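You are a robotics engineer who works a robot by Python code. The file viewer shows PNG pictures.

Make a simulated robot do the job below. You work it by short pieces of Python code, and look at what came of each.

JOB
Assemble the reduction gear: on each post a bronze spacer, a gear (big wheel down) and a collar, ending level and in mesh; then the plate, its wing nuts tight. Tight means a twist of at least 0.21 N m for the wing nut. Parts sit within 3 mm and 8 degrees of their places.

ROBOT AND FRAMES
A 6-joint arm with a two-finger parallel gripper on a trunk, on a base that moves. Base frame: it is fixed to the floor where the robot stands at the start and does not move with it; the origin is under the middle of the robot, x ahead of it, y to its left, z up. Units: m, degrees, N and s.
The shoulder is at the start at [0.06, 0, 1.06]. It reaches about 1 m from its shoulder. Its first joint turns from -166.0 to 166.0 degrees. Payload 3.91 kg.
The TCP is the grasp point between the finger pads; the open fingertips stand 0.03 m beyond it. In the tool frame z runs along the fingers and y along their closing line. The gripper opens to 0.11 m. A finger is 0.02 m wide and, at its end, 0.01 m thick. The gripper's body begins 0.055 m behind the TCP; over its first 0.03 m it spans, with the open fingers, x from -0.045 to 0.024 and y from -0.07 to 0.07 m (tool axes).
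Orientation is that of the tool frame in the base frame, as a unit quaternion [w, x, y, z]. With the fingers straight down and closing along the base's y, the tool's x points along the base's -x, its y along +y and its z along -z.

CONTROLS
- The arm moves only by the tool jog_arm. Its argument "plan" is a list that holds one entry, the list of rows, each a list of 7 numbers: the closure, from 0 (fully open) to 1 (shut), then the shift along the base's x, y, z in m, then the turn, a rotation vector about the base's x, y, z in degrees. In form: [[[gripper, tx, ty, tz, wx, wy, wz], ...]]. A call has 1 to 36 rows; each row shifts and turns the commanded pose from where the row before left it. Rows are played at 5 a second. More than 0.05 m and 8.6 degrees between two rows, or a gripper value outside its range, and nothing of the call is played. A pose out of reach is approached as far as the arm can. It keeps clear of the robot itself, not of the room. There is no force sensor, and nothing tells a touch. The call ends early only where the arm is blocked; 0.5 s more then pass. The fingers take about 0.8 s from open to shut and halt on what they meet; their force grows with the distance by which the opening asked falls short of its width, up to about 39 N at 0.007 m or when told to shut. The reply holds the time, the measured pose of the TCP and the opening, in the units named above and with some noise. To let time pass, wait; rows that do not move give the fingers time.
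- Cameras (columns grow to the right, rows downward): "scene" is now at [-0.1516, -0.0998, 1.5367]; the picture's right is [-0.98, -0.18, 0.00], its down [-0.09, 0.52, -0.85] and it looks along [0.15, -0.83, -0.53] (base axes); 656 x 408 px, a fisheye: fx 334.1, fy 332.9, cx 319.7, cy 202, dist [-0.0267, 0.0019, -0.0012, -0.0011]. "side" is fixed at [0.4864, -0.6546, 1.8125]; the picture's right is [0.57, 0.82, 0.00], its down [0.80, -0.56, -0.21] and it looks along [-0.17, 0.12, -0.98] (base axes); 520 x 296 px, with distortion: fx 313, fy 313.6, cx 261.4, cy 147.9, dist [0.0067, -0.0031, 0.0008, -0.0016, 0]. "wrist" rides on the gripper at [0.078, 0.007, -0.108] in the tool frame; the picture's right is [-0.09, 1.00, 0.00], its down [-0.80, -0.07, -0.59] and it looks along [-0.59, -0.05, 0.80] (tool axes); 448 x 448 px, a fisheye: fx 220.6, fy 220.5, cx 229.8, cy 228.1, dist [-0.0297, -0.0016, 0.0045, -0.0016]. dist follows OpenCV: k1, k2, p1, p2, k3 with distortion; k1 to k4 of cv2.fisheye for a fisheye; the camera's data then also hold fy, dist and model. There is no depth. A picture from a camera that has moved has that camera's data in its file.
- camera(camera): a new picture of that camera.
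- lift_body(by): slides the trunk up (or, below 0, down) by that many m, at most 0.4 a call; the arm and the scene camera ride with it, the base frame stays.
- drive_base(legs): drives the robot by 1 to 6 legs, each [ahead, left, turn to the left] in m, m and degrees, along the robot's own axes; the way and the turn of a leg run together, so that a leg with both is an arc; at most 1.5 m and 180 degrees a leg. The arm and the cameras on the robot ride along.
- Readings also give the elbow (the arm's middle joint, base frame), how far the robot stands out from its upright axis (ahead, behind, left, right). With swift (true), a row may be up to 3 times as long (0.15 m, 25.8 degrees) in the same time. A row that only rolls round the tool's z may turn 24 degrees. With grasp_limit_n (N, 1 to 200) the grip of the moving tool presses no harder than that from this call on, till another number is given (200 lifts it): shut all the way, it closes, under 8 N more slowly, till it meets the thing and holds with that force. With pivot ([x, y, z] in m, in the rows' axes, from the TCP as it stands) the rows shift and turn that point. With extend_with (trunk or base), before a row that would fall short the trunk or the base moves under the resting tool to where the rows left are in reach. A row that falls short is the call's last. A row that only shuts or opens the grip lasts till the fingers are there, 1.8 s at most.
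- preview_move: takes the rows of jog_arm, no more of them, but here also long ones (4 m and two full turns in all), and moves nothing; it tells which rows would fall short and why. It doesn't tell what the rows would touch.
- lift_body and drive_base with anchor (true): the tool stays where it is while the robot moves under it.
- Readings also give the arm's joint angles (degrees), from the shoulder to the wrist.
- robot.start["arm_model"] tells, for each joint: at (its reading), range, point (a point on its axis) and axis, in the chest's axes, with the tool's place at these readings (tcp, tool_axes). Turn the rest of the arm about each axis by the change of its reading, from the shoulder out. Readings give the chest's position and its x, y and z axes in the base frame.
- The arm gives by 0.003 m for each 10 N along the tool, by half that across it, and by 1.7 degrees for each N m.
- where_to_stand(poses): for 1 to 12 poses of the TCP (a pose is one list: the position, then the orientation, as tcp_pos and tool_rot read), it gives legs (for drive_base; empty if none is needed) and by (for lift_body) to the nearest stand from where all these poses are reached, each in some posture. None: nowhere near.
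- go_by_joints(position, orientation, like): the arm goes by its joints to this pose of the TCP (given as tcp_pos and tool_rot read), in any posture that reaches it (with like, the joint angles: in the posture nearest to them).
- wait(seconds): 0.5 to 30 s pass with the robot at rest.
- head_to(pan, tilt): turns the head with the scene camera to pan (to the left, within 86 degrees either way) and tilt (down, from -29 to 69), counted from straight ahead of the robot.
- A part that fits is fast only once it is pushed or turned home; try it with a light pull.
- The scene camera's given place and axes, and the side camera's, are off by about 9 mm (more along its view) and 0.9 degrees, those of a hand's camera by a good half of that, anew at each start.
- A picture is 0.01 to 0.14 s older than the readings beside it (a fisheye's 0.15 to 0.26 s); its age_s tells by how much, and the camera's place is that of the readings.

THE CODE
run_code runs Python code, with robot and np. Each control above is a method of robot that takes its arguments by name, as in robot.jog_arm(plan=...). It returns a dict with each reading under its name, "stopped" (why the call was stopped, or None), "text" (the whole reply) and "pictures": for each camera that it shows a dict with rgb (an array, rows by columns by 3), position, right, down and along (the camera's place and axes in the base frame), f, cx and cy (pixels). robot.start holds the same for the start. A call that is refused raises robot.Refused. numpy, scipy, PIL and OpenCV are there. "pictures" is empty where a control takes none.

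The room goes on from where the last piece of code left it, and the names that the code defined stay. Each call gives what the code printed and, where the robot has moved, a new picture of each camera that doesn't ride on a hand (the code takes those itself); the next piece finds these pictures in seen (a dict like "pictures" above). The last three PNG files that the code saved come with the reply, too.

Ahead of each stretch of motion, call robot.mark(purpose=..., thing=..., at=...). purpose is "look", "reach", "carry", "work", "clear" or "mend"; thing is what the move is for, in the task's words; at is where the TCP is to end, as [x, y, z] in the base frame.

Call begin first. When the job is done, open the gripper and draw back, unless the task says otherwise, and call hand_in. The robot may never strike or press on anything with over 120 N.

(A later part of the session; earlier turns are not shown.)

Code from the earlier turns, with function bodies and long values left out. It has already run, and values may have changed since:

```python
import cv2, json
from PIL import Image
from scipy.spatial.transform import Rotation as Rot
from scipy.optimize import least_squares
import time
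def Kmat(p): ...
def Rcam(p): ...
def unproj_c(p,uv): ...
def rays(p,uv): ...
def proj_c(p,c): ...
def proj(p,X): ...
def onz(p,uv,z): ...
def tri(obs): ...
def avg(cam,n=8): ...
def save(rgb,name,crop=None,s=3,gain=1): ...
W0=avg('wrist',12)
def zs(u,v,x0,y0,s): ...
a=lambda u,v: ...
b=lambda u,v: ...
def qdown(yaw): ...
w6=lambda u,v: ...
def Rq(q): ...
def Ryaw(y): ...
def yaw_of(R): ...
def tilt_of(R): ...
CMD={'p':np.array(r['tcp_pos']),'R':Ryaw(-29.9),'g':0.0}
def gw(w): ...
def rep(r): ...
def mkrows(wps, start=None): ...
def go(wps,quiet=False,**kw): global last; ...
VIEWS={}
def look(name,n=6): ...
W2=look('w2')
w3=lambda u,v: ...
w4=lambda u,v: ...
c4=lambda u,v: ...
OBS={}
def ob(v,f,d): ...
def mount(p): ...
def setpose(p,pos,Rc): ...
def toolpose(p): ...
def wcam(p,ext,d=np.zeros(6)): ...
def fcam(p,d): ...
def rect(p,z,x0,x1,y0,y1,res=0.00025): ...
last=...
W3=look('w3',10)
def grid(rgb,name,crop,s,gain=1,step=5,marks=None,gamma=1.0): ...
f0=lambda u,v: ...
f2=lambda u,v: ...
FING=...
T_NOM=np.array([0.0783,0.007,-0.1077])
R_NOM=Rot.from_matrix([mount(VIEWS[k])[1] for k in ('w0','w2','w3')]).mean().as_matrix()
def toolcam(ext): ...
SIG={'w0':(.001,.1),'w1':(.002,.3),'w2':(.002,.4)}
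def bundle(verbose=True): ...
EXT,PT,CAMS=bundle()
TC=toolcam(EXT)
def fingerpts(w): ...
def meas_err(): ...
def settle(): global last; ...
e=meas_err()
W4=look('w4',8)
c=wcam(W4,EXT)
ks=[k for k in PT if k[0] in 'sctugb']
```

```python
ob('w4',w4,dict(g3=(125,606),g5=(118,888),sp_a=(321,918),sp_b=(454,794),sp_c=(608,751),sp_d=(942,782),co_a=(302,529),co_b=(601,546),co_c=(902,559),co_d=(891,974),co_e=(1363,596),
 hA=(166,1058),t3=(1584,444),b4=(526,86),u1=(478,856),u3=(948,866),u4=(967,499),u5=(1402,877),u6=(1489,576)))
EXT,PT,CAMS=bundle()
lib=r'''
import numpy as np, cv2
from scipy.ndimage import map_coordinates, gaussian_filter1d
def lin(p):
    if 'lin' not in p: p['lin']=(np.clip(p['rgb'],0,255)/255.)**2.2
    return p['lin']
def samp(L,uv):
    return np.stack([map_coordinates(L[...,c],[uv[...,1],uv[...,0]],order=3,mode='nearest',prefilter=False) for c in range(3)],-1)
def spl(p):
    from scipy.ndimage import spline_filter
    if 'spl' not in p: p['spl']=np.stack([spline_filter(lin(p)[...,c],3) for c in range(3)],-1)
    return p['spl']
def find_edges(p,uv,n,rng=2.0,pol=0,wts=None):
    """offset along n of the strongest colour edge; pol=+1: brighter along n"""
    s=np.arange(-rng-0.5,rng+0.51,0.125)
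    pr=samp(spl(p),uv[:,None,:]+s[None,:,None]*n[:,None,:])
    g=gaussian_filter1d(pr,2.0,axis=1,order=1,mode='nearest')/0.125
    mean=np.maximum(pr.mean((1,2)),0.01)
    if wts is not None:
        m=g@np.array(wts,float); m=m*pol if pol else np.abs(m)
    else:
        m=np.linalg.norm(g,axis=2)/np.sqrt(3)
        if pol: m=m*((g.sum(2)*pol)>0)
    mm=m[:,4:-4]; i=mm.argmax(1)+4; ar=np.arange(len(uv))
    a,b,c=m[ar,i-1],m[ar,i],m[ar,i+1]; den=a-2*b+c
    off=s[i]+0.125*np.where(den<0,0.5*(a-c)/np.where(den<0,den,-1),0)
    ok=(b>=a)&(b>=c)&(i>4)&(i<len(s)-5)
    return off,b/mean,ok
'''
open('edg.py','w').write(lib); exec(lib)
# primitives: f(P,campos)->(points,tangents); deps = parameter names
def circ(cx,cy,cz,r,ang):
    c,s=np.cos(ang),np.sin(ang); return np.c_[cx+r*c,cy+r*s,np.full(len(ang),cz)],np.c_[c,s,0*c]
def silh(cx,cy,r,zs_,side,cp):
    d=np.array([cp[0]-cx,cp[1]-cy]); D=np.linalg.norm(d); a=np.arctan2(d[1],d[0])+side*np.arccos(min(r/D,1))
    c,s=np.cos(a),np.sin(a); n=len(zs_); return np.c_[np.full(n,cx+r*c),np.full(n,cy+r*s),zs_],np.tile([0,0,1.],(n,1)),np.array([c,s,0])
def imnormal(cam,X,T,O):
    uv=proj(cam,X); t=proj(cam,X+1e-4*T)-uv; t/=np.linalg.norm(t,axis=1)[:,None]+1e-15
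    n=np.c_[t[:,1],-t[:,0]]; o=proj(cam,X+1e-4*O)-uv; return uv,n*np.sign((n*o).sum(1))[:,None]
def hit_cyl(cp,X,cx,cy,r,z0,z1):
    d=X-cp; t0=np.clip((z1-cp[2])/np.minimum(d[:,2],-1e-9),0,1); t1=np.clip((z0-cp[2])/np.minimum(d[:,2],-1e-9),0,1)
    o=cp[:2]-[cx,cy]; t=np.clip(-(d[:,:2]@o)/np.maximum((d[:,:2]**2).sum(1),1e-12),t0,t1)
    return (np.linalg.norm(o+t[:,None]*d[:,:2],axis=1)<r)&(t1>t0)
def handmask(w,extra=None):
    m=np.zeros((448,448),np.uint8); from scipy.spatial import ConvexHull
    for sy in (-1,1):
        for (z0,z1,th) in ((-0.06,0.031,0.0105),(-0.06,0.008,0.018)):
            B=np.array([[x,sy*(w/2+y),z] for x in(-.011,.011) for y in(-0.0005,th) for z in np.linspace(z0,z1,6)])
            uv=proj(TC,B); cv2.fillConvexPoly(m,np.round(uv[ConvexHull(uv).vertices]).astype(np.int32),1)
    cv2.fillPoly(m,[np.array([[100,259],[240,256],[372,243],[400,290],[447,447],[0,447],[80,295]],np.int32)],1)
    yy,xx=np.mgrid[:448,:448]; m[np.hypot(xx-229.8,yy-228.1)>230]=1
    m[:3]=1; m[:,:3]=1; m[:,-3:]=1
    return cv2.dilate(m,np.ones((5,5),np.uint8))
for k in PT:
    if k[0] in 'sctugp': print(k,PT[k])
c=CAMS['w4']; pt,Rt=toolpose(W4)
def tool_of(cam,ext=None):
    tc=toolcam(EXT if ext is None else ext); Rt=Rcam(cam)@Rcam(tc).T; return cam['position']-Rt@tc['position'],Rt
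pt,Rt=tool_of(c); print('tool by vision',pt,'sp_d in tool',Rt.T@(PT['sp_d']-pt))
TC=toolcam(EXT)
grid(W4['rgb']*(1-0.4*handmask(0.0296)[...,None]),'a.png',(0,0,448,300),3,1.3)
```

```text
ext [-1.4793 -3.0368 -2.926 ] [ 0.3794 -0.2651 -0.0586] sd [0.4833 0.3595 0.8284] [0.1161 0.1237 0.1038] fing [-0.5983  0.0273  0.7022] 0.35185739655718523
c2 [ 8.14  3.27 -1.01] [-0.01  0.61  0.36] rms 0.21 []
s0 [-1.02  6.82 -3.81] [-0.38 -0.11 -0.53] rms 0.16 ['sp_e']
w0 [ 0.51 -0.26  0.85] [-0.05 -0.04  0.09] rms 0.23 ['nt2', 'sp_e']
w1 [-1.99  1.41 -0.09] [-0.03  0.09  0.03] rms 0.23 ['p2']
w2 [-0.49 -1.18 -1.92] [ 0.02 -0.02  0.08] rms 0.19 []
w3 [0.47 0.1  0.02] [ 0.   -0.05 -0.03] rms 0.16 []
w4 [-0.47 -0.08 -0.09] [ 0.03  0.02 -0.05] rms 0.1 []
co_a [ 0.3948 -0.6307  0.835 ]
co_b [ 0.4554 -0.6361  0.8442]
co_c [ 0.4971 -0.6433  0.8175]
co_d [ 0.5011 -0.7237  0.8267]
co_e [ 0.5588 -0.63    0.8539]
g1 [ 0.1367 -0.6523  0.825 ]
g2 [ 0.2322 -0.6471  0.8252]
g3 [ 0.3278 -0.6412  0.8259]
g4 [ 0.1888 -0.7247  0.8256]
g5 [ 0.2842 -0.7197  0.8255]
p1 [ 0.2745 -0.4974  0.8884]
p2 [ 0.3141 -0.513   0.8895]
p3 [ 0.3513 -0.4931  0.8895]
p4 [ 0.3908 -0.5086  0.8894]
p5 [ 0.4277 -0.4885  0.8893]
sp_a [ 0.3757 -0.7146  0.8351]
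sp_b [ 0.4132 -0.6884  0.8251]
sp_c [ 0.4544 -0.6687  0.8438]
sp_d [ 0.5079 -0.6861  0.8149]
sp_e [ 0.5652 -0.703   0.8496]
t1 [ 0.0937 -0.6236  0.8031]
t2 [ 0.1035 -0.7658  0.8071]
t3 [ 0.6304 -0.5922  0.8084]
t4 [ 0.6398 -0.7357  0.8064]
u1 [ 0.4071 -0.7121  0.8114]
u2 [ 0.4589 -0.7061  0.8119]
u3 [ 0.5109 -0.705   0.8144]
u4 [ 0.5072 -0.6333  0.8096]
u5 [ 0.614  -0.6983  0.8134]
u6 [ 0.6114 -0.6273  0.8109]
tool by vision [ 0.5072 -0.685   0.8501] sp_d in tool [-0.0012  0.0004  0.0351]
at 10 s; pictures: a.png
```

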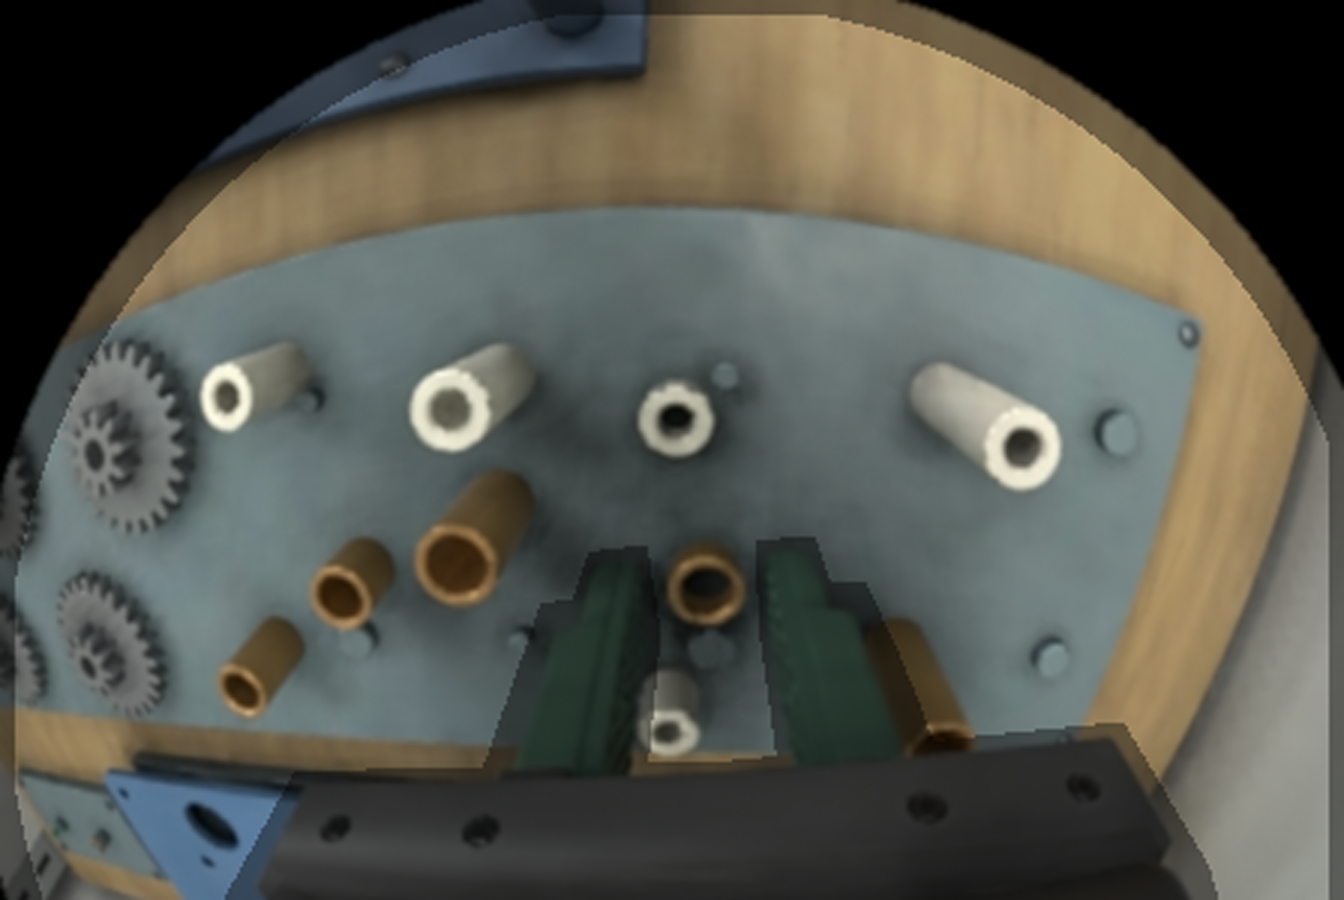

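```python
for v in ('w0','w1','w2','w3','w4'):
    pt,Rt=tool_of(CAMS[v]); p=VIEWS[v]
    print(v,'vis-read',np.round((pt-p['tcp'])*1e3,2),np.round((Rot.from_matrix(Rt)*Rq(p['q']).inv()).as_rotvec(degrees=True),2),'vis-pic',np.round((pt-toolpose(p)[0])*1e3,2),np.round(Rot.from_matrix(Rt@toolpose(p)[1].T).as_rotvec(degrees=True),2))
M={}   # model parameters
for k in PT:
    if k[:3] in('sp_','co_') or k[0]=='g':
        for i,ax in enumerate('xyz'): M[k+ax]=PT[k][i]
M.update(sp_ro=0.0089,sp_ri=0.0068,sp_rs=0.0089,co_ro=0.0088,co_ri=0.0042,co_rs=0.0088,g_ri=0.005,trz=0.8055)
# tray edges: line through (x0,y0) with angle th ; offsets
M.update(trth=np.radians(3.4),trf=0.0,trb=0.0,trr=0.0)
TRO=np.array([0.6304,-0.5922])
def uvax(th): return np.array([np.cos(th),np.sin(th),0]),np.array([-np.sin(th),np.cos(th),0])
M.update(trf=0.006,trb=-0.150,trr=0.006)
class Prim:
    def __init__(s,name,deps,f,pol=0,wts=None,owner=None,sig=0.2,facing=None): s.__dict__.update(name=name,deps=deps,f=f,pol=pol,wts=wts,owner=owner,sig=sig,facing=facing)
ANG=np.linspace(0,2*np.pi,24,endpoint=False)
def pcirc(name,kx,ky,kz,kr,pol=0,wts=None,owner=None,ang=ANG,sig=0.2,facing=None):
    def f(P,cp):
        X,O=circ(P[kx],P[ky],P[kz],P[kr],ang); return X,np.c_[-O[:,1],O[:,0],0*ang],O
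    return Prim(name,[kx,ky,kz,kr],f,pol,wts,owner,sig,facing)
def psil(name,kx,ky,kr,z0,z1,side,pol=0,wts=None,owner=None,sig=0.25,step=0.003):
    zz=np.linspace(z0,z1,max(2,int((z1-z0)/step)+1))
    def f(P,cp):
        X,T,O=silh(P[kx],P[ky],P[kr],zz,side,cp); return X,T,np.tile(O,(len(zz),1))
    return Prim(name,[kx,ky,kr],f,pol,wts,owner,sig)
def pline(name,org,kth,koff,kz,axis,t0,t1,sgn,pol=0,wts=None,sig=0.25,facing='away',step=0.008):
    tt=np.arange(t0,t1,step)
    def f(P,cp):
        u,v=uvax(P[kth]); d,n=(u,v) if axis==0 else (v,u)
        X=np.r_[org,P[kz]]+n*P[koff]+tt[:,None]*d; return X,np.tile(d,(len(tt),1)),np.tile(sgn*n,(len(tt),1))
    return Prim(name,[kth,koff,kz],f,pol,wts,None,sig,facing)
SP=['sp_d','sp_b','sp_a','sp_c','sp_e']; CO=['co_e','co_b','co_a','co_d','co_c']; GE=['g1','g2','g3','g4','g5']
def tray_prims(state):
    L=[]; occ=[]
    for k in SP+CO:
        if k not in state: continue
        t=k[:2]; W=[1,0,-1] if t=='sp' else [.33,.33,.33]
        L.append(pcirc(k+'i',k+'x',k+'y',k+'z',t+'_ri',+1,[1,0,0],k)); L.append(pcirc(k+'o',k+'x',k+'y',k+'z',t+'_ro',-1,[1,0,0],k,sig=0.3))
        if M[k+'z']-M['trz']>0.012:
            for sd in(-1,1): L.append(psil(k+'s',k+'x',k+'y',t+'_rs',M['trz']+0.005,M[k+'z']-0.004,sd,-1,W,k))
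        occ.append((k,M[k+'x'],M[k+'y'],0.0100,M['trz'],M[k+'z']+0.001))
    for k in GE:
        if k not in state: continue
        L.append(pcirc(k+'i',k+'x',k+'y',k+'z','g_ri',+1,None,k,ang=ANG[::2],sig=0.3)); occ.append((k,M[k+'x'],M[k+'y'],0.034,M['trz'],M['trz']+0.011))
    L.append(pline('trf',TRO,'trth','trf','trz',0,-0.53,0.0,1,+1,[1,0,-1])); L.append(pline('trb',TRO,'trth','trb','trz',0,-0.53,0.0,-1,+1,[1,0,-1])); L.append(pline('trr',TRO,'trth','trr','trz',1,-0.145,0.0,1,+1,[1,0,-1]))
    return L,occ
PRIMSETS=[tray_prims]
STATE=set(SP+CO+GE)
for v in ('w0','w1','w2','w3','w4'): VIEWS[v]['state']=set(STATE)
EK=['e%d'%i for i in range(6)]
for i in range(6): M[EK[i]]=EXT[i]
def vk(v): return [v+'_%d'%i for i in range(6)]
def toolM(v,P):
    p=VIEWS[v]; d=np.array([P.get(k,0.) for k in vk(v)])
    if 'Rt' not in p: p['Rt']=Rq(p['q']).as_matrix()
    return p['tcp']+d[:3],cv2.Rodrigues(d[3:])[0]@p['Rt']
def camM(v,P):
    pt,Rt=toolM(v,P); e=np.array([P[k] for k in EK]); Rc=Rt@cv2.Rodrigues(e[3:])[0]@R_NOM
    q={k:W0[k] for k in('f','fy','cx','cy','dist','model')}; q['position']=pt+Rt@(T_NOM+e[:3]); q['right'],q['down'],q['along']=Rc.T; return q
for v in ('w0','w1','w2','w3','w4'):
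    pt,Rt=tool_of(CAMS[v]); p=VIEWS[v]
    for k,x in zip(vk(v),np.r_[pt-p['tcp'],(Rot.from_matrix(Rt)*Rq(p['q']).inv()).as_rotvec()]): M[k]=x
def measure(v,rng=1.5,thr=0.08):
    p=VIEWS[v]; cam=camM(v,M); cp=cam['position']; L=[]; occ=[]
    for fs in PRIMSETS:
        l,o=fs(p['state']); L+=l; occ+=o
    if 'mask' not in p: p['mask']=handmask(p['width'])
    out=[]
    for pr in L:
        X,T,O=pr.f(M,cp); uv,n=imnormal(cam,X,T,O)
        ok=(uv>3).all(1)&(uv<444).all(1); iu=np.clip(np.round(uv).astype(int),0,447); ok&=p['mask'][iu[:,1],iu[:,0]]==0
        if pr.facing=='away': ok&=((X-cp)*O).sum(1)>0
        if pr.facing=='toward': ok&=((X-cp)*O).sum(1)<0
        for o in occ:
            if o[0]!=pr.owner and ok.any(): ok&=~hit_cyl(cp,X,*o[1:])
        if 'occf' in p and ok.any(): ok&=~p['occf'](cp,X)
        if not ok.any(): continue
        off,st,good=find_edges(p,uv[ok],n[ok],rng,pr.pol,pr.wts); good&=st>thr
        idx=np.where(ok)[0][good]
        if len(idx): out.append((pr,idx,uv[idx]+off[good][:,None]*n[idx],n[idx],np.clip(st[good]/0.25,0.3,1)))
    p['meas']=out; return out
PRI={}  # priors name->(mean,sd)
def solve(views,free,iters=3,points=True,verbose=True,fing=True):
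    free=list(free); ix={k:i for i,k in enumerate(free)}; N=len(free)
    for it in range(iters):
        H=np.zeros((N,N)); g=np.zeros(N); stats={}
        def add(r,cols,J,w):
            nonlocal H,g
            if not cols: return
            Jw=J*w[:,None]; H[np.ix_(cols,cols)]+=Jw.T@J; g[cols]+=Jw.T@r
        for v in views:
            cam=camM(v,M); cks=[k for k in vk(v)+EK if k in ix]; cams=[]
            for k in cks:
                P=dict(M); P[k]=P.get(k,0.)+1e-6; cams.append(camM(v,P))
            rr=[]
            for pr,idx,q,n,wt in VIEWS[v]['meas']:
                def res(P,c): return ((proj(c,pr.f(P,c['position'])[0][idx])-q)*n).sum(1)
                r=res(M,cam); J=[(res(M,c)-r)/1e-6 for c in cams]; ks=list(cks)
                for k in dict.fromkeys(pr.deps):
                    if k in ix:
                        M[k]+=1e-6; J.append((res(M,cam)-r)/1e-6); M[k]-=1e-6; ks.append(k)
                w=wt/pr.sig**2/(1+(r/(1.5*pr.sig))**2)*0.35
                if ks: add(r,[ix[k] for k in ks],np.array(J).T,w)
                rr.append(r)
            rr=np.concatenate(rr) if rr else np.zeros(1); stats[v]=(len(rr),round(1.48*np.median(np.abs(rr)),2))
            sp,sr=SIG.get(v,(.0005,.12))
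            for i,k in enumerate(vk(v)):
                if k in ix: s=sp if i<3 else np.radians(sr); H[ix[k],ix[k]]+=1/s**2; g[ix[k]]+=M.get(k,0.)/s**2
        if fing and all(k in ix for k in EK):
            ks=EK+['f0','f1','f2']
            def fr(P):
                F=np.array([[s*(0.01+P['f0']),y+np.sign(y)*P['f2'],0.03+P['f1']] for (s,y),_ in FING])
                return (proj(toolcam(np.array([P[k] for k in EK])),F)-np.array([u for _,u in FING])).ravel()
            r=fr(M); J=[]
            for k in ks: M[k]+=1e-6; J.append((fr(M)-r)/1e-6); M[k]-=1e-6
            add(r,[ix[k] for k in ks],np.array(J).T,np.full(len(r),1/0.4**2))
        for k,(m,s) in PRI.items():
            if k in ix: H[ix[k],ix[k]]+=1/s**2; g[ix[k]]+=(M[k]-m)/s**2
        H+=np.eye(N)/0.01**2
        dx=-np.linalg.solve(H,g)
        for k,d in zip(free,dx): M[k]=M.get(k,0.)+d
    SD=dict(zip(free,np.sqrt(np.diag(np.linalg.inv(H)))))
    if verbose:
        for v in views: d=np.array([M.get(k,0) for k in vk(v)]); print(v,stats[v],np.round(d[:3]*1e3,2),np.round(np.degrees(d[3:]),2))
    return SD
M.update(f0=-.0005,f1=0,f2=.0006); PRI.update(f0=(0,.001),f1=(0,.0005),f2=(0,.0007))
for i in range(6): PRI[EK[i]]=(0,.004 if i<3 else np.radians(.5))
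def allfree(views):
    ks=[]
    for v in views:
        ks+=vk(v)
        for m in VIEWS[v]['meas']: ks+=m[0].deps
    return list(dict.fromkeys(ks+EK+['f0','f1','f2']))
def show(v,name,crop=(0,0,448,300),s=4,gain=1.3,extra=[]):
    cam=camM(v,M); mk=[]
    for pr,idx,q,n,wt in VIEWS[v]['meas']: mk+=[(proj(cam,pr.f(M,cam['position'])[0][idx]),(255,0,0)),(q,(0,255,0))]
    return grid(VIEWS[v]['rgb'],name,crop,s,gain,marks=mk+extra)
VS=['w0','w1','w2','w3','w4']; t0=time.time()
for rng in (2,1.5,1.2):
    for v in VS: measure(v,rng)
    SD=solve(VS,allfree(VS),2,verbose=rng<1.3)
print(time.time()-t0)
def pm(ks): print({k:(round(M[k]*1e3,2),round(SD.get(k,0)*1e3,2)) for k in ks})
pm([k for k in M if k[0]!='w']); show('w4','a.png'); show('w2','b.png');
```

```text
w0 vis-read [0.64 0.83 1.  ] [ 0.1  -0.    0.03] vis-pic [ 0.51 -0.26  0.85] [-0.05 -0.04  0.09]
w1 vis-read [-0.39  0.49 -0.02] [-0.15 -0.06 -0.01] vis-pic [-1.99  1.41 -0.09] [-0.03  0.09  0.03]
w2 vis-read [-0.89 -1.   -1.3 ] [0.01 0.01 0.07] vis-pic [-0.49 -1.18 -1.92] [ 0.02 -0.02  0.08]
w3 vis-read [ 0.14  0.05 -0.04] [-0.06  0.06  0.04] vis-pic [0.47 0.1  0.02] [ 0.   -0.05 -0.03]
w4 vis-read [ 0.03 -0.22  0.38] [-0.04  0.06 -0.03] vis-pic [-0.47 -0.08 -0.09] [ 0.03  0.02 -0.05]
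w0 (624, np.float64(0.5)) [ 0.75  0.68 -0.14] [0.05 0.05 0.08]
w1 (746, np.float64(0.47)) [-0.3  -0.16 -0.04] [-0.   -0.11 -0.02]
w2 (630, np.float64(0.28)) [-0.9  -1.16 -1.44] [0.06 0.02 0.07]
w3 (708, np.float64(0.21)) [0.05 0.01 0.01] [-0.07  0.06 -0.  ]
w4 (652, np.float64(0.29)) [-0.16 -0.1   0.11] [-0.03  0.08 -0.02]
4.829361200332642
{'co_ax': (np.float64(394.38), np.float64(0.4)), 'co_ay': (np.float64(-630.77), np.float64(0.51)), 'co_az': (np.float64(834.5), np.float64(0.99)), 'co_bx': (np.float64(455.23), np.float64(0.36)), 'co_by': (np.float64(-636.2), np.float64(0.5)), 'co_bz': (np.float64(843.97), np.float64(1.0)), 'co_cx': (np.float64(496.69), np.float64(0.37)), 'co_cy': (np.float64(-643.55), np.float64(0.53)), 'co_cz': (np.float64(817.25), np.float64(1.05)), 'co_dx': (np.float64(500.68), np.float64(0.39)), 'co_dy': (np.float64(-724.31), np.float64(0.66)), 'co_dz': (np.float64(826.16), np.float64(1.05)), 'co_ex': (np.float64(558.96), np.float64(0.46)), 'co_ey': (np.float64(-630.33), np.float64(0.56)), 'co_ez': (np.float64(852.84), np.float64(1.04)), 'g1x': (np.float64(133.83), np.float64(3.8)), 'g1y': (np.float64(-654.66), np.float64(3.09)), 'g1z': (np.float64(819.21), np.float64(8.34)), 'g2x': (np.float64(232.27), np.float64(0.73)), 'g2y': (np.float64(-646.93), np.float64(0.73)), 'g2z': (np.float64(825.81), np.float64(1.11)), 'g3x': (np.float64(327.71), np.float64(0.53)), 'g3y': (np.float64(-641.51), np.float64(0.59)), 'g3z': (np.float64(825.58), np.float64(1.04)), 'g4x': (np.float64(188.84), np.float64(0.92)), 'g4y': (np.float64(-725.14), np.float64(0.91)), 'g4z': (np.float64(826.02), np.float64(1.17)), 'g5x': (np.float64(284.25), np.float64(0.65)), 'g5y': (np.float64(-719.83), np.float64(0.73)), 'g5z': (np.float64(825.86), np.float64(1.06)), 'sp_ax': (np.float64(375.7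), np.float64(0.44)), 'sp_ay': (np.float64(-715.03), np.float64(0.6)), 'sp_az': (np.float64(835.08), np.float64(1.0)), 'sp_bx': (np.float64(413.26), np.float64(0.39)), 'sp_by': (np.float64(-688.17), np.float64(0.56)), 'sp_bz': (np.float64(825.96), np.float64(1.01)), 'sp_cx': (np.float64(454.33), np.float64(0.36)), 'sp_cy': (np.float64(-668.99), np.float64(0.54)), 'sp_cz': (np.float64(843.64), np.float64(1.0)), 'sp_dx': (np.float64(507.46), np.float64(0.37)), 'sp_dy': (np.float64(-685.47), np.float64(0.6)), 'sp_dz': (np.float64(817.25), np.float64(1.08)), 'sp_ex': (np.float64(562.59), np.float64(0.55)), 'sp_ey': (np.float64(-701.67), np.float64(0.75)), 'sp_ez': (np.float64(853.57), np.float64(1.15)), 'sp_ro': (np.float64(9.41), np.float64(0.04)), 'sp_ri': (np.float64(6.67), np.float64(0.03)), 'sp_rs': (np.float64(9.31), np.float64(0.05)), 'co_ro': (np.float64(7.86), np.float64(0.03)), 'co_ri': (np.float64(4.23), np.float64(0.02)), 'co_rs': (np.float64(7.6), np.float64(0.04)), 'g_ri': (np.float64(5.03), np.float64(0.07)), 'trz': (np.float64(806.92), np.float64(1.14)), 'trth': (np.float64(56.47), np.float64(2.14)), 'trf': (np.float64(5.44), np.float64(0.63)), 'trb': (np.float64(-148.61), np.float64(0.88)), 'trr': (np.float64(6.11), np.float64(0.71)), 'e0': (np.float64(-1.94), np.float64(0.45)), 'e1': (np.float64(-2.91), np.float64(0.27)), 'e2': (np.float64(-2.58), np.float64(0.85)), 'e3': (np.float64(7.44), np.float64(1.29)), 'e4': (np.float64(-2.83), np.float64(1.45)), 'e5': (np.float64(-0.79), np.float64(1.87)), 'f0': (np.float64(-0.59), np.float64(0.12)), 'f1': (np.float64(0.04), np.float64(0.49)), 'f2': (np.float64(0.59), np.float64(0.21))}
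at 10 s; pictures: a.png, b.png
```

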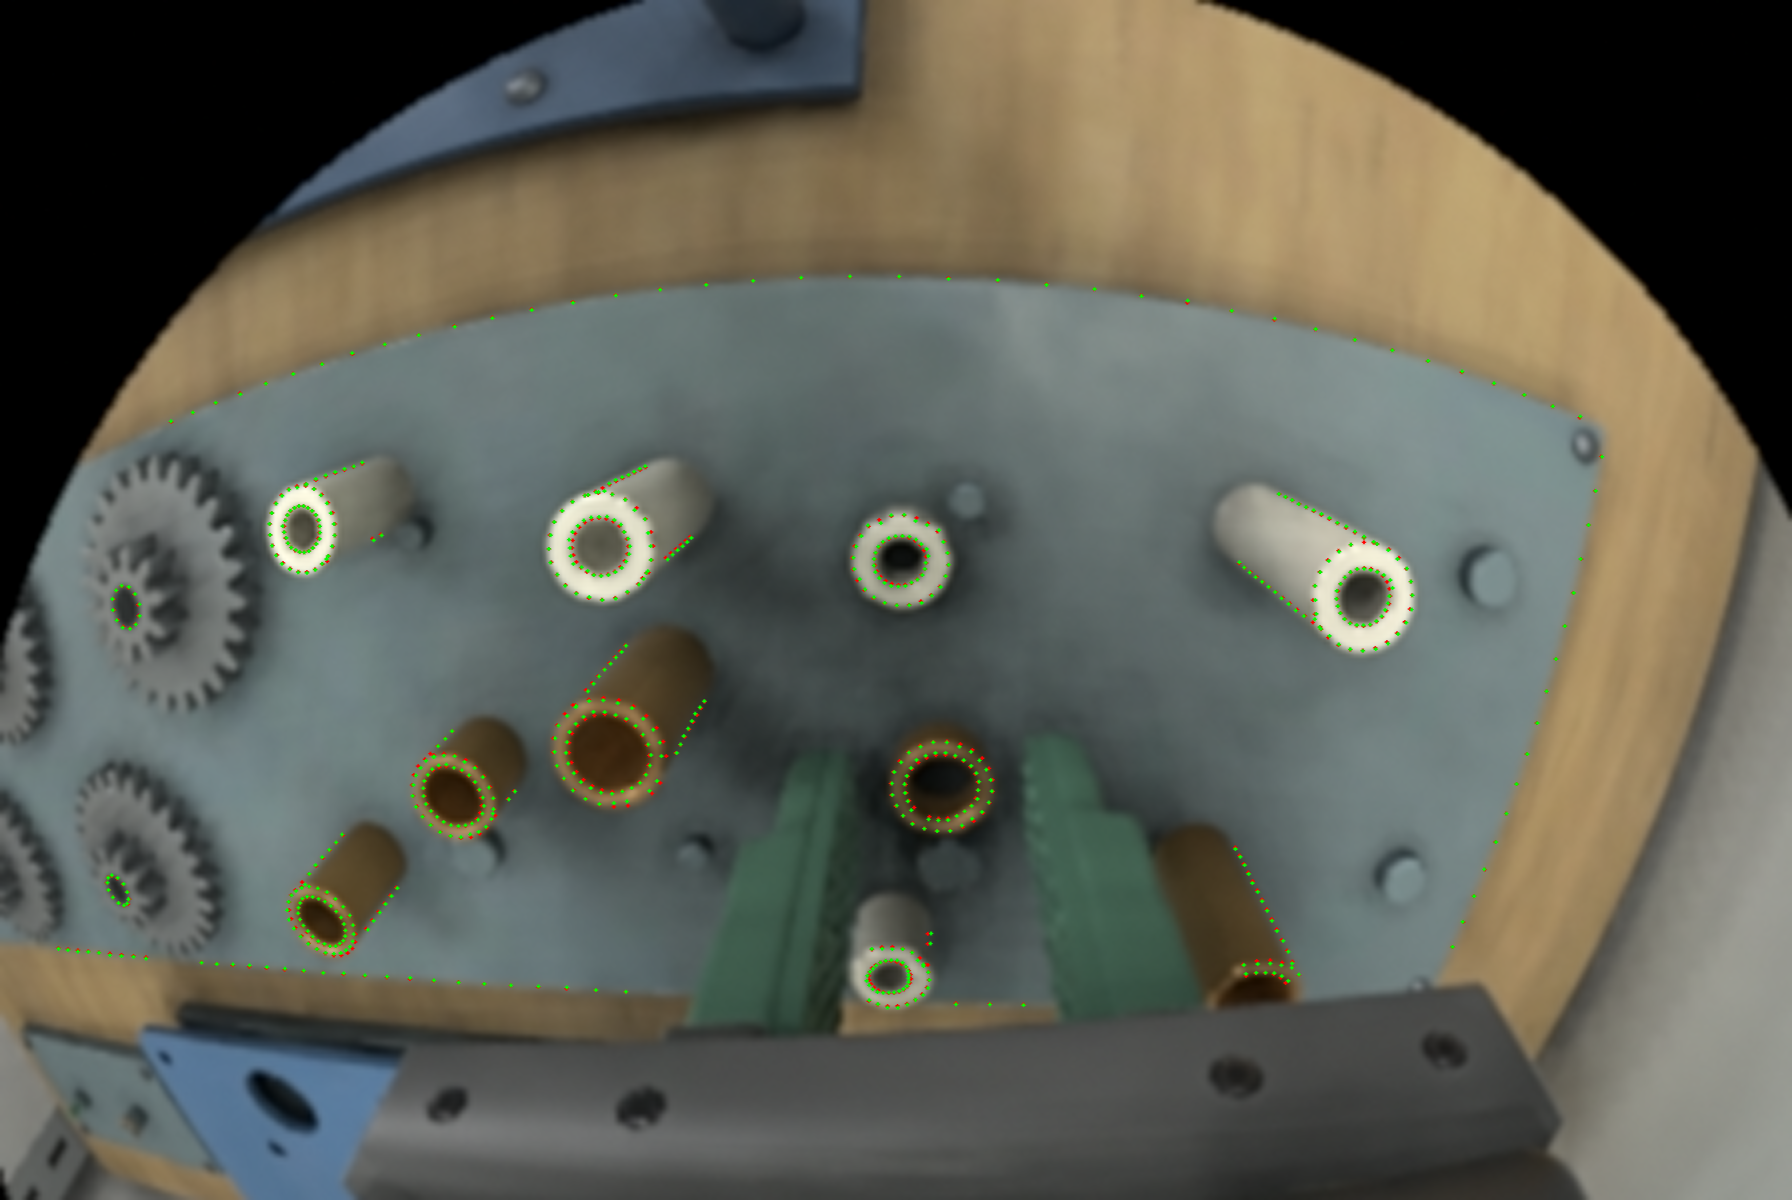

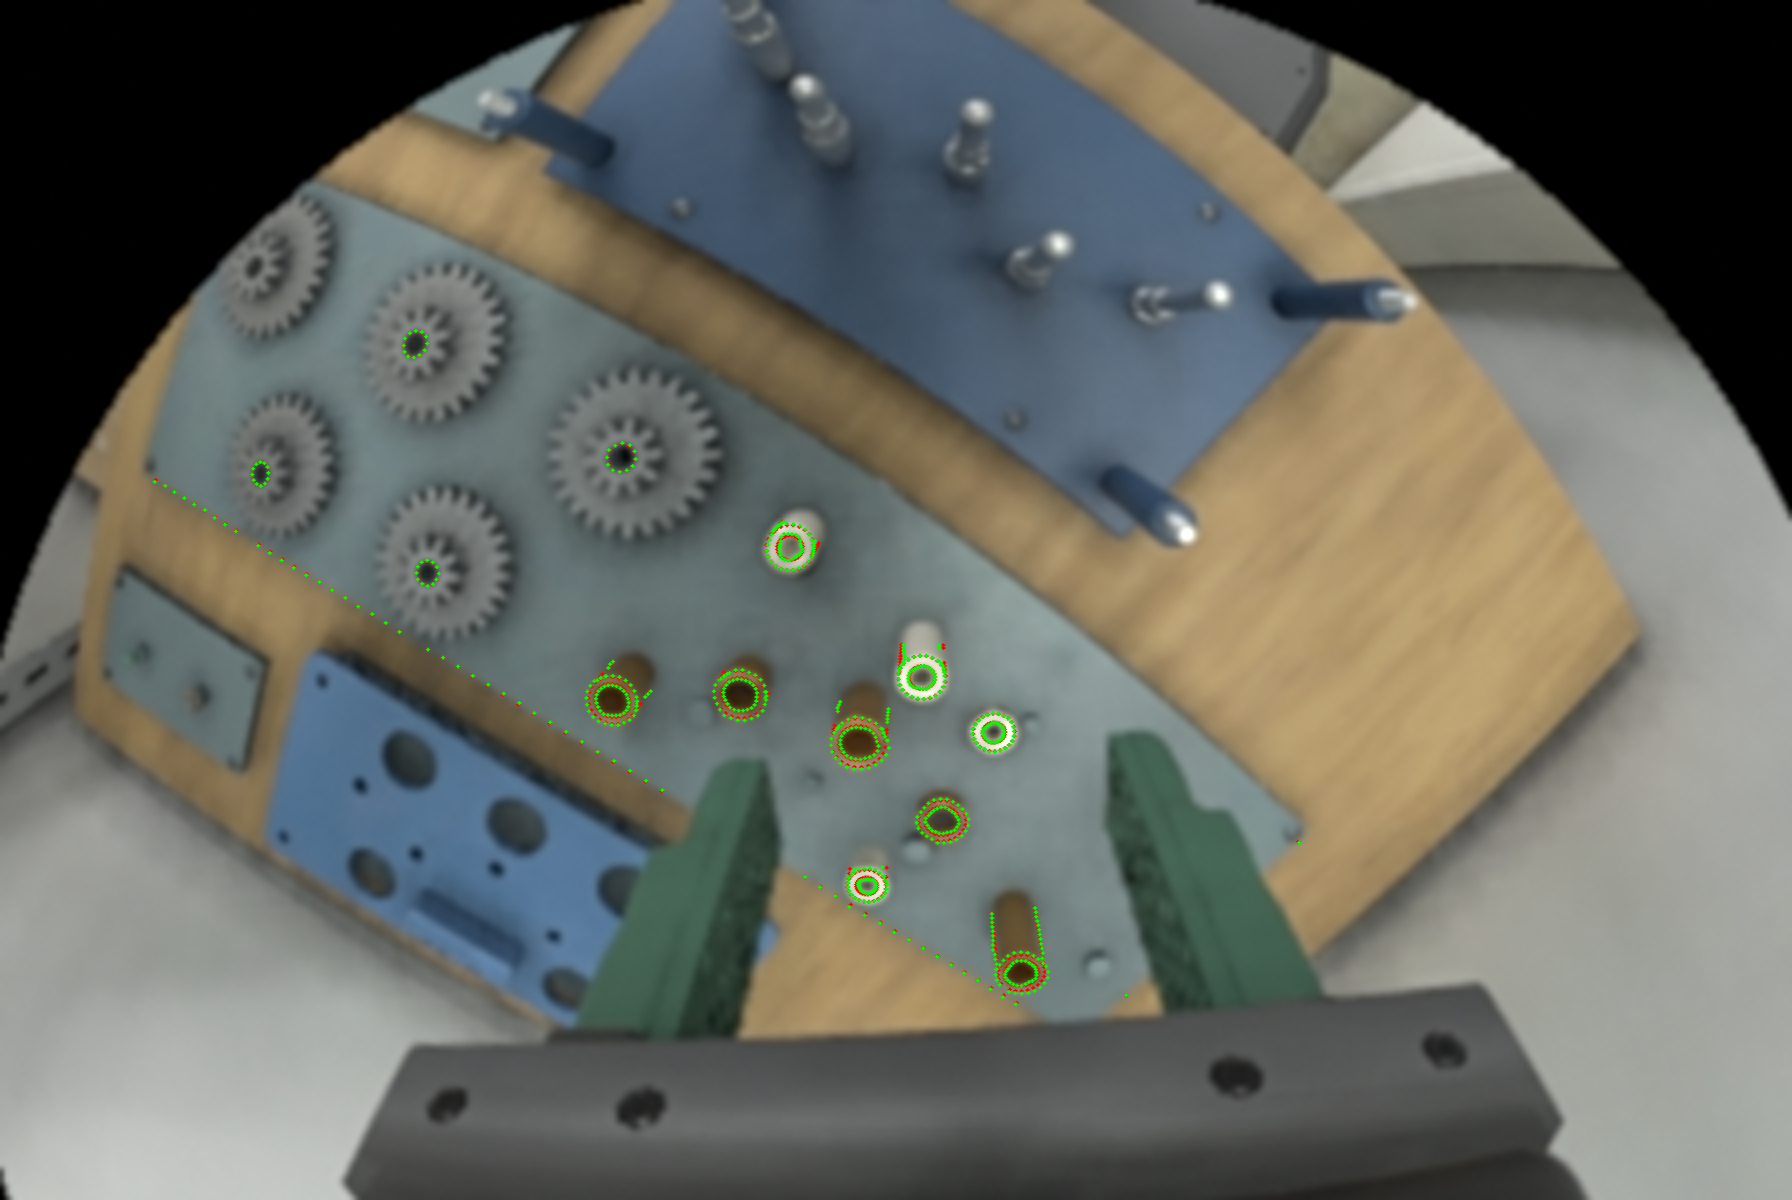

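```python
def pm(ks): print(', '.join('%s %.2f(%.2f)'%(k,M[k]*1e3,SD.get(k,0)*1e3) for k in ks))
def cur(): return np.array(last['tcp_pos'])
def aim(p): return np.array(p)-meas_err()
r=go([(aim([0.5075,-0.6855,0.8400]),None,gw(0.026),0.005)])
print(r['text'])
```

```text
t 11.2 tcp [ 0.5076 -0.6853  0.8401] err(mm) [ 0.5  0.9 -1.8] yaw -80.18 rot err [ 0.34 -0.13 -0.18] w 0.026 J [27.8, 57.7, 0.0, 76.1, 0.3, 46.4, 22.3] stopped None
time: 11.2
tcp_pos: [0.5076, -0.6853, 0.8401]
tool_rot: [-0.001, 0.644, 0.765, 0.003]
width: 0.026
joint angles: [27.8, 57.7, 0.0, 76.1, 0.3, 46.4, 22.3]
elbow: [0.442, -0.461, 1.3302]
joints allow a turn about the tool's z of: [150.0, -190.0]
trunk travel left (down, up): [-0.475, 0.065]
robot x, y, heading: [0.2125, -0.1455, -29.8]
stands out: [0.617, 0.28, 0.28, 0.374]
chest position: [0.2118, -0.1474, 1.0602]
chest axes: [[0.8669, -0.4984, -0.0014], [0.4984, 0.8669, 0.0011], [0.0007, -0.0017, 1.0]]
head pan, tilt: [-28.0, 55.0]
at 11 s; pictures: scene, side
```

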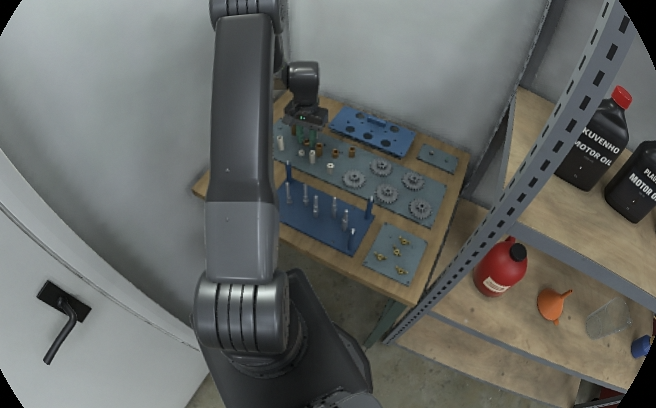

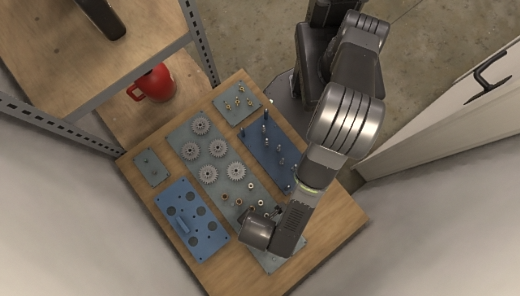

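```python
r=go([(None,None,1.0)],grasp_limit_n=25)
rep(settle())
def wlook(name,n=6,fit=True,state=None,verbose=True,rngs=(2.5,1.5,1.2)):
    p=look(name,n); p['state']=set(STATE if state is None else state)
    for k in vk(name): M[k]=0.
    if fit:
        for rng in rngs:
            measure(name,rng); solve([name],vk(name),2,verbose=verbose and rng==rngs[-1])
    return p
STATE.discard('sp_d')
W5=wlook('w5'); show('w5','a.png',(130,110,350,270),7)
```

```text
t 12.4 tcp [ 0.5077 -0.6853  0.84  ] err(mm) [ 0.6  0.9 -1.9] yaw -80.18 rot err [ 0.26 -0.22 -0.18] w 0.0172 J [27.8, 57.7, 0.0, 76.1, 0.4, 46.3, 22.2] stopped None
t 12.9 tcp [ 0.5077 -0.6853  0.84  ] err(mm) [ 0.6  0.9 -1.9] yaw -80.18 rot err [ 0.26 -0.22 -0.18] w 0.0172 J [27.8, 57.7, 0.0, 76.1, 0.4, 46.3, 22.2] stopped None
w5 (550, np.float64(0.28)) [ 0.23 -0.34  0.28] [-0.01  0.09 -0.03]
at 13 s; pictures: scene, side, a.png
```

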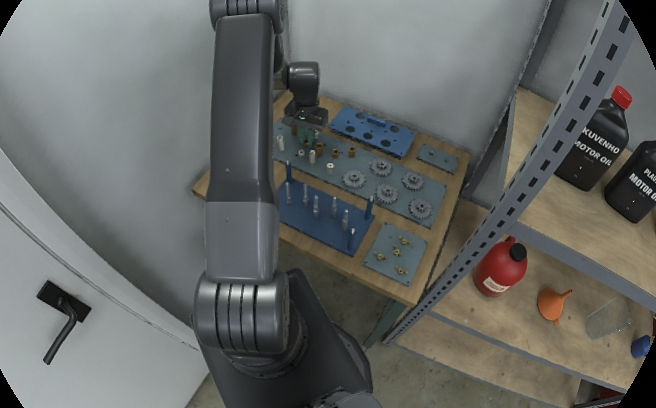

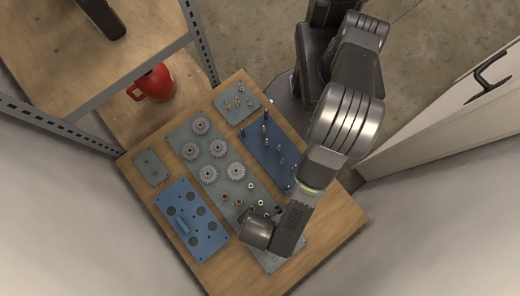

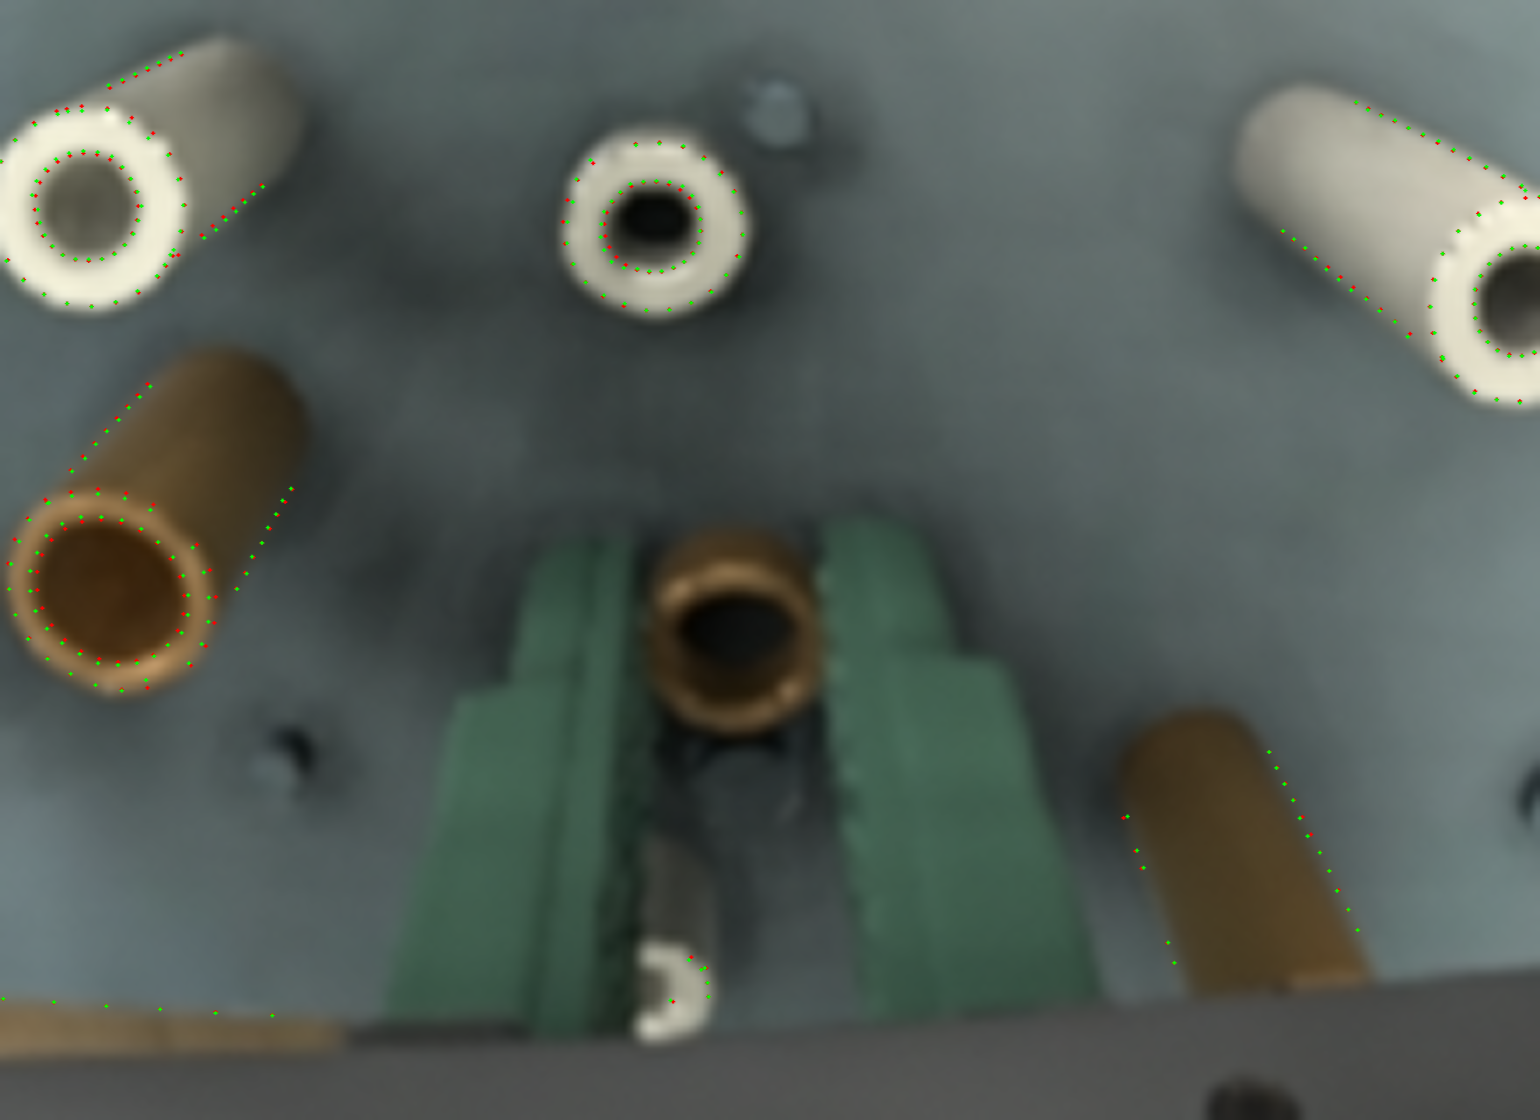

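```python
def smooth(pts,yaw=None,g=None,vmax=0.04,v0=0.012,v1=0.008,acc=0.012,rad=0.025,yspan=(0.15,0.9),gat=0.0):
    """flowing path through corner points; returns waypoints one row each"""
    P=[CMD['p']]+[np.array(p,float) for p in pts]; D=[P[0]]
    for i in range(1,len(P)-1):
        a,b,c=P[i-1],P[i],P[i+1]; la,lc=np.linalg.norm(b-a),np.linalg.norm(c-b)
        ra=min(rad,la*(0.5 if i>1 else 0.4)); rc=min(rad,lc*(0.5 if i<len(P)-2 else 0.4))
        s,e=b+(a-b)*ra/la,b+(c-b)*rc/lc
        for t in np.linspace(0,1,9): D.append((1-t)**2*s+2*t*(1-t)*b+t*t*e)
    D.append(P[-1]); D=np.array(D); S=np.r_[0,np.cumsum(np.linalg.norm(np.diff(D,axis=0),axis=1)+1e-9)]; L=S[-1]
    y0=yaw_of(CMD['R']); dy=0 if yaw is None else yaw-CMD.get('yaw',y0)
    n=1
    while True:
        v=np.minimum(np.minimum(v0+acc*np.arange(n),v1+acc*np.arange(n)[::-1]),vmax)
        if v.sum()>=L:
            s=np.cumsum(v)*L/v.sum(); f=np.clip((np.arange(1,n+1)/n-yspan[0])/(yspan[1]-yspan[0]),0,1)
            if np.abs(np.diff(np.r_[0,f*dy])).max()<=8.4: break
        n+=1
    W=[]
    for i in range(n):
        p=np.array([np.interp(s[i],S,D[:,j]) for j in range(3)])
        W.append((p,Rot.from_euler('z',f[i]*dy,degrees=True)*CMD['R'],g if (g is not None and s[i]>=gat) else None,0.05,8.6))
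    return W
robot.mark(purpose='carry',thing='bronze spacer 10 mm',at=[0.4277,-0.4885,0.845])
p=CMD['p']
W=smooth([p+[0,0,0.045],[0.49,-0.64,0.96],[0.4277,-0.4885,0.96],[0.4277,-0.4885,0.942]],v0=0.008)
print(len(W)); r=go(W); rep(settle())
W6=wlook('w6'); show('w6','a.png',(0,0,448,300),4)
grid(W6['rgb'],'b.png',(110,70,320,260),8,1.4)
```

```text
11
t 16.2 tcp [ 0.4285 -0.4865  0.9421] err(mm) [0.8 2.  0.1] yaw -80.10 rot err [ 0.34 -0.13 -0.1 ] w 0.0172 J [21.5, 28.9, 0.0, 112.7, 0.5, 38.5, 28.4] stopped None
t 16.7 tcp [ 0.4286 -0.4869  0.9419] err(mm) [ 0.9  1.6 -0.1] yaw -80.18 rot err [ 0.34 -0.13 -0.18] w 0.0172 J [21.5, 28.9, 0.0, 112.6, 0.5, 38.5, 28.3] stopped None
w6 (22, np.float64(0.41)) [ 0.61 -0.68  0.09] [-0.09 -0.04  0.21]
at 17 s; pictures: scene, side, a.png, b.png
```

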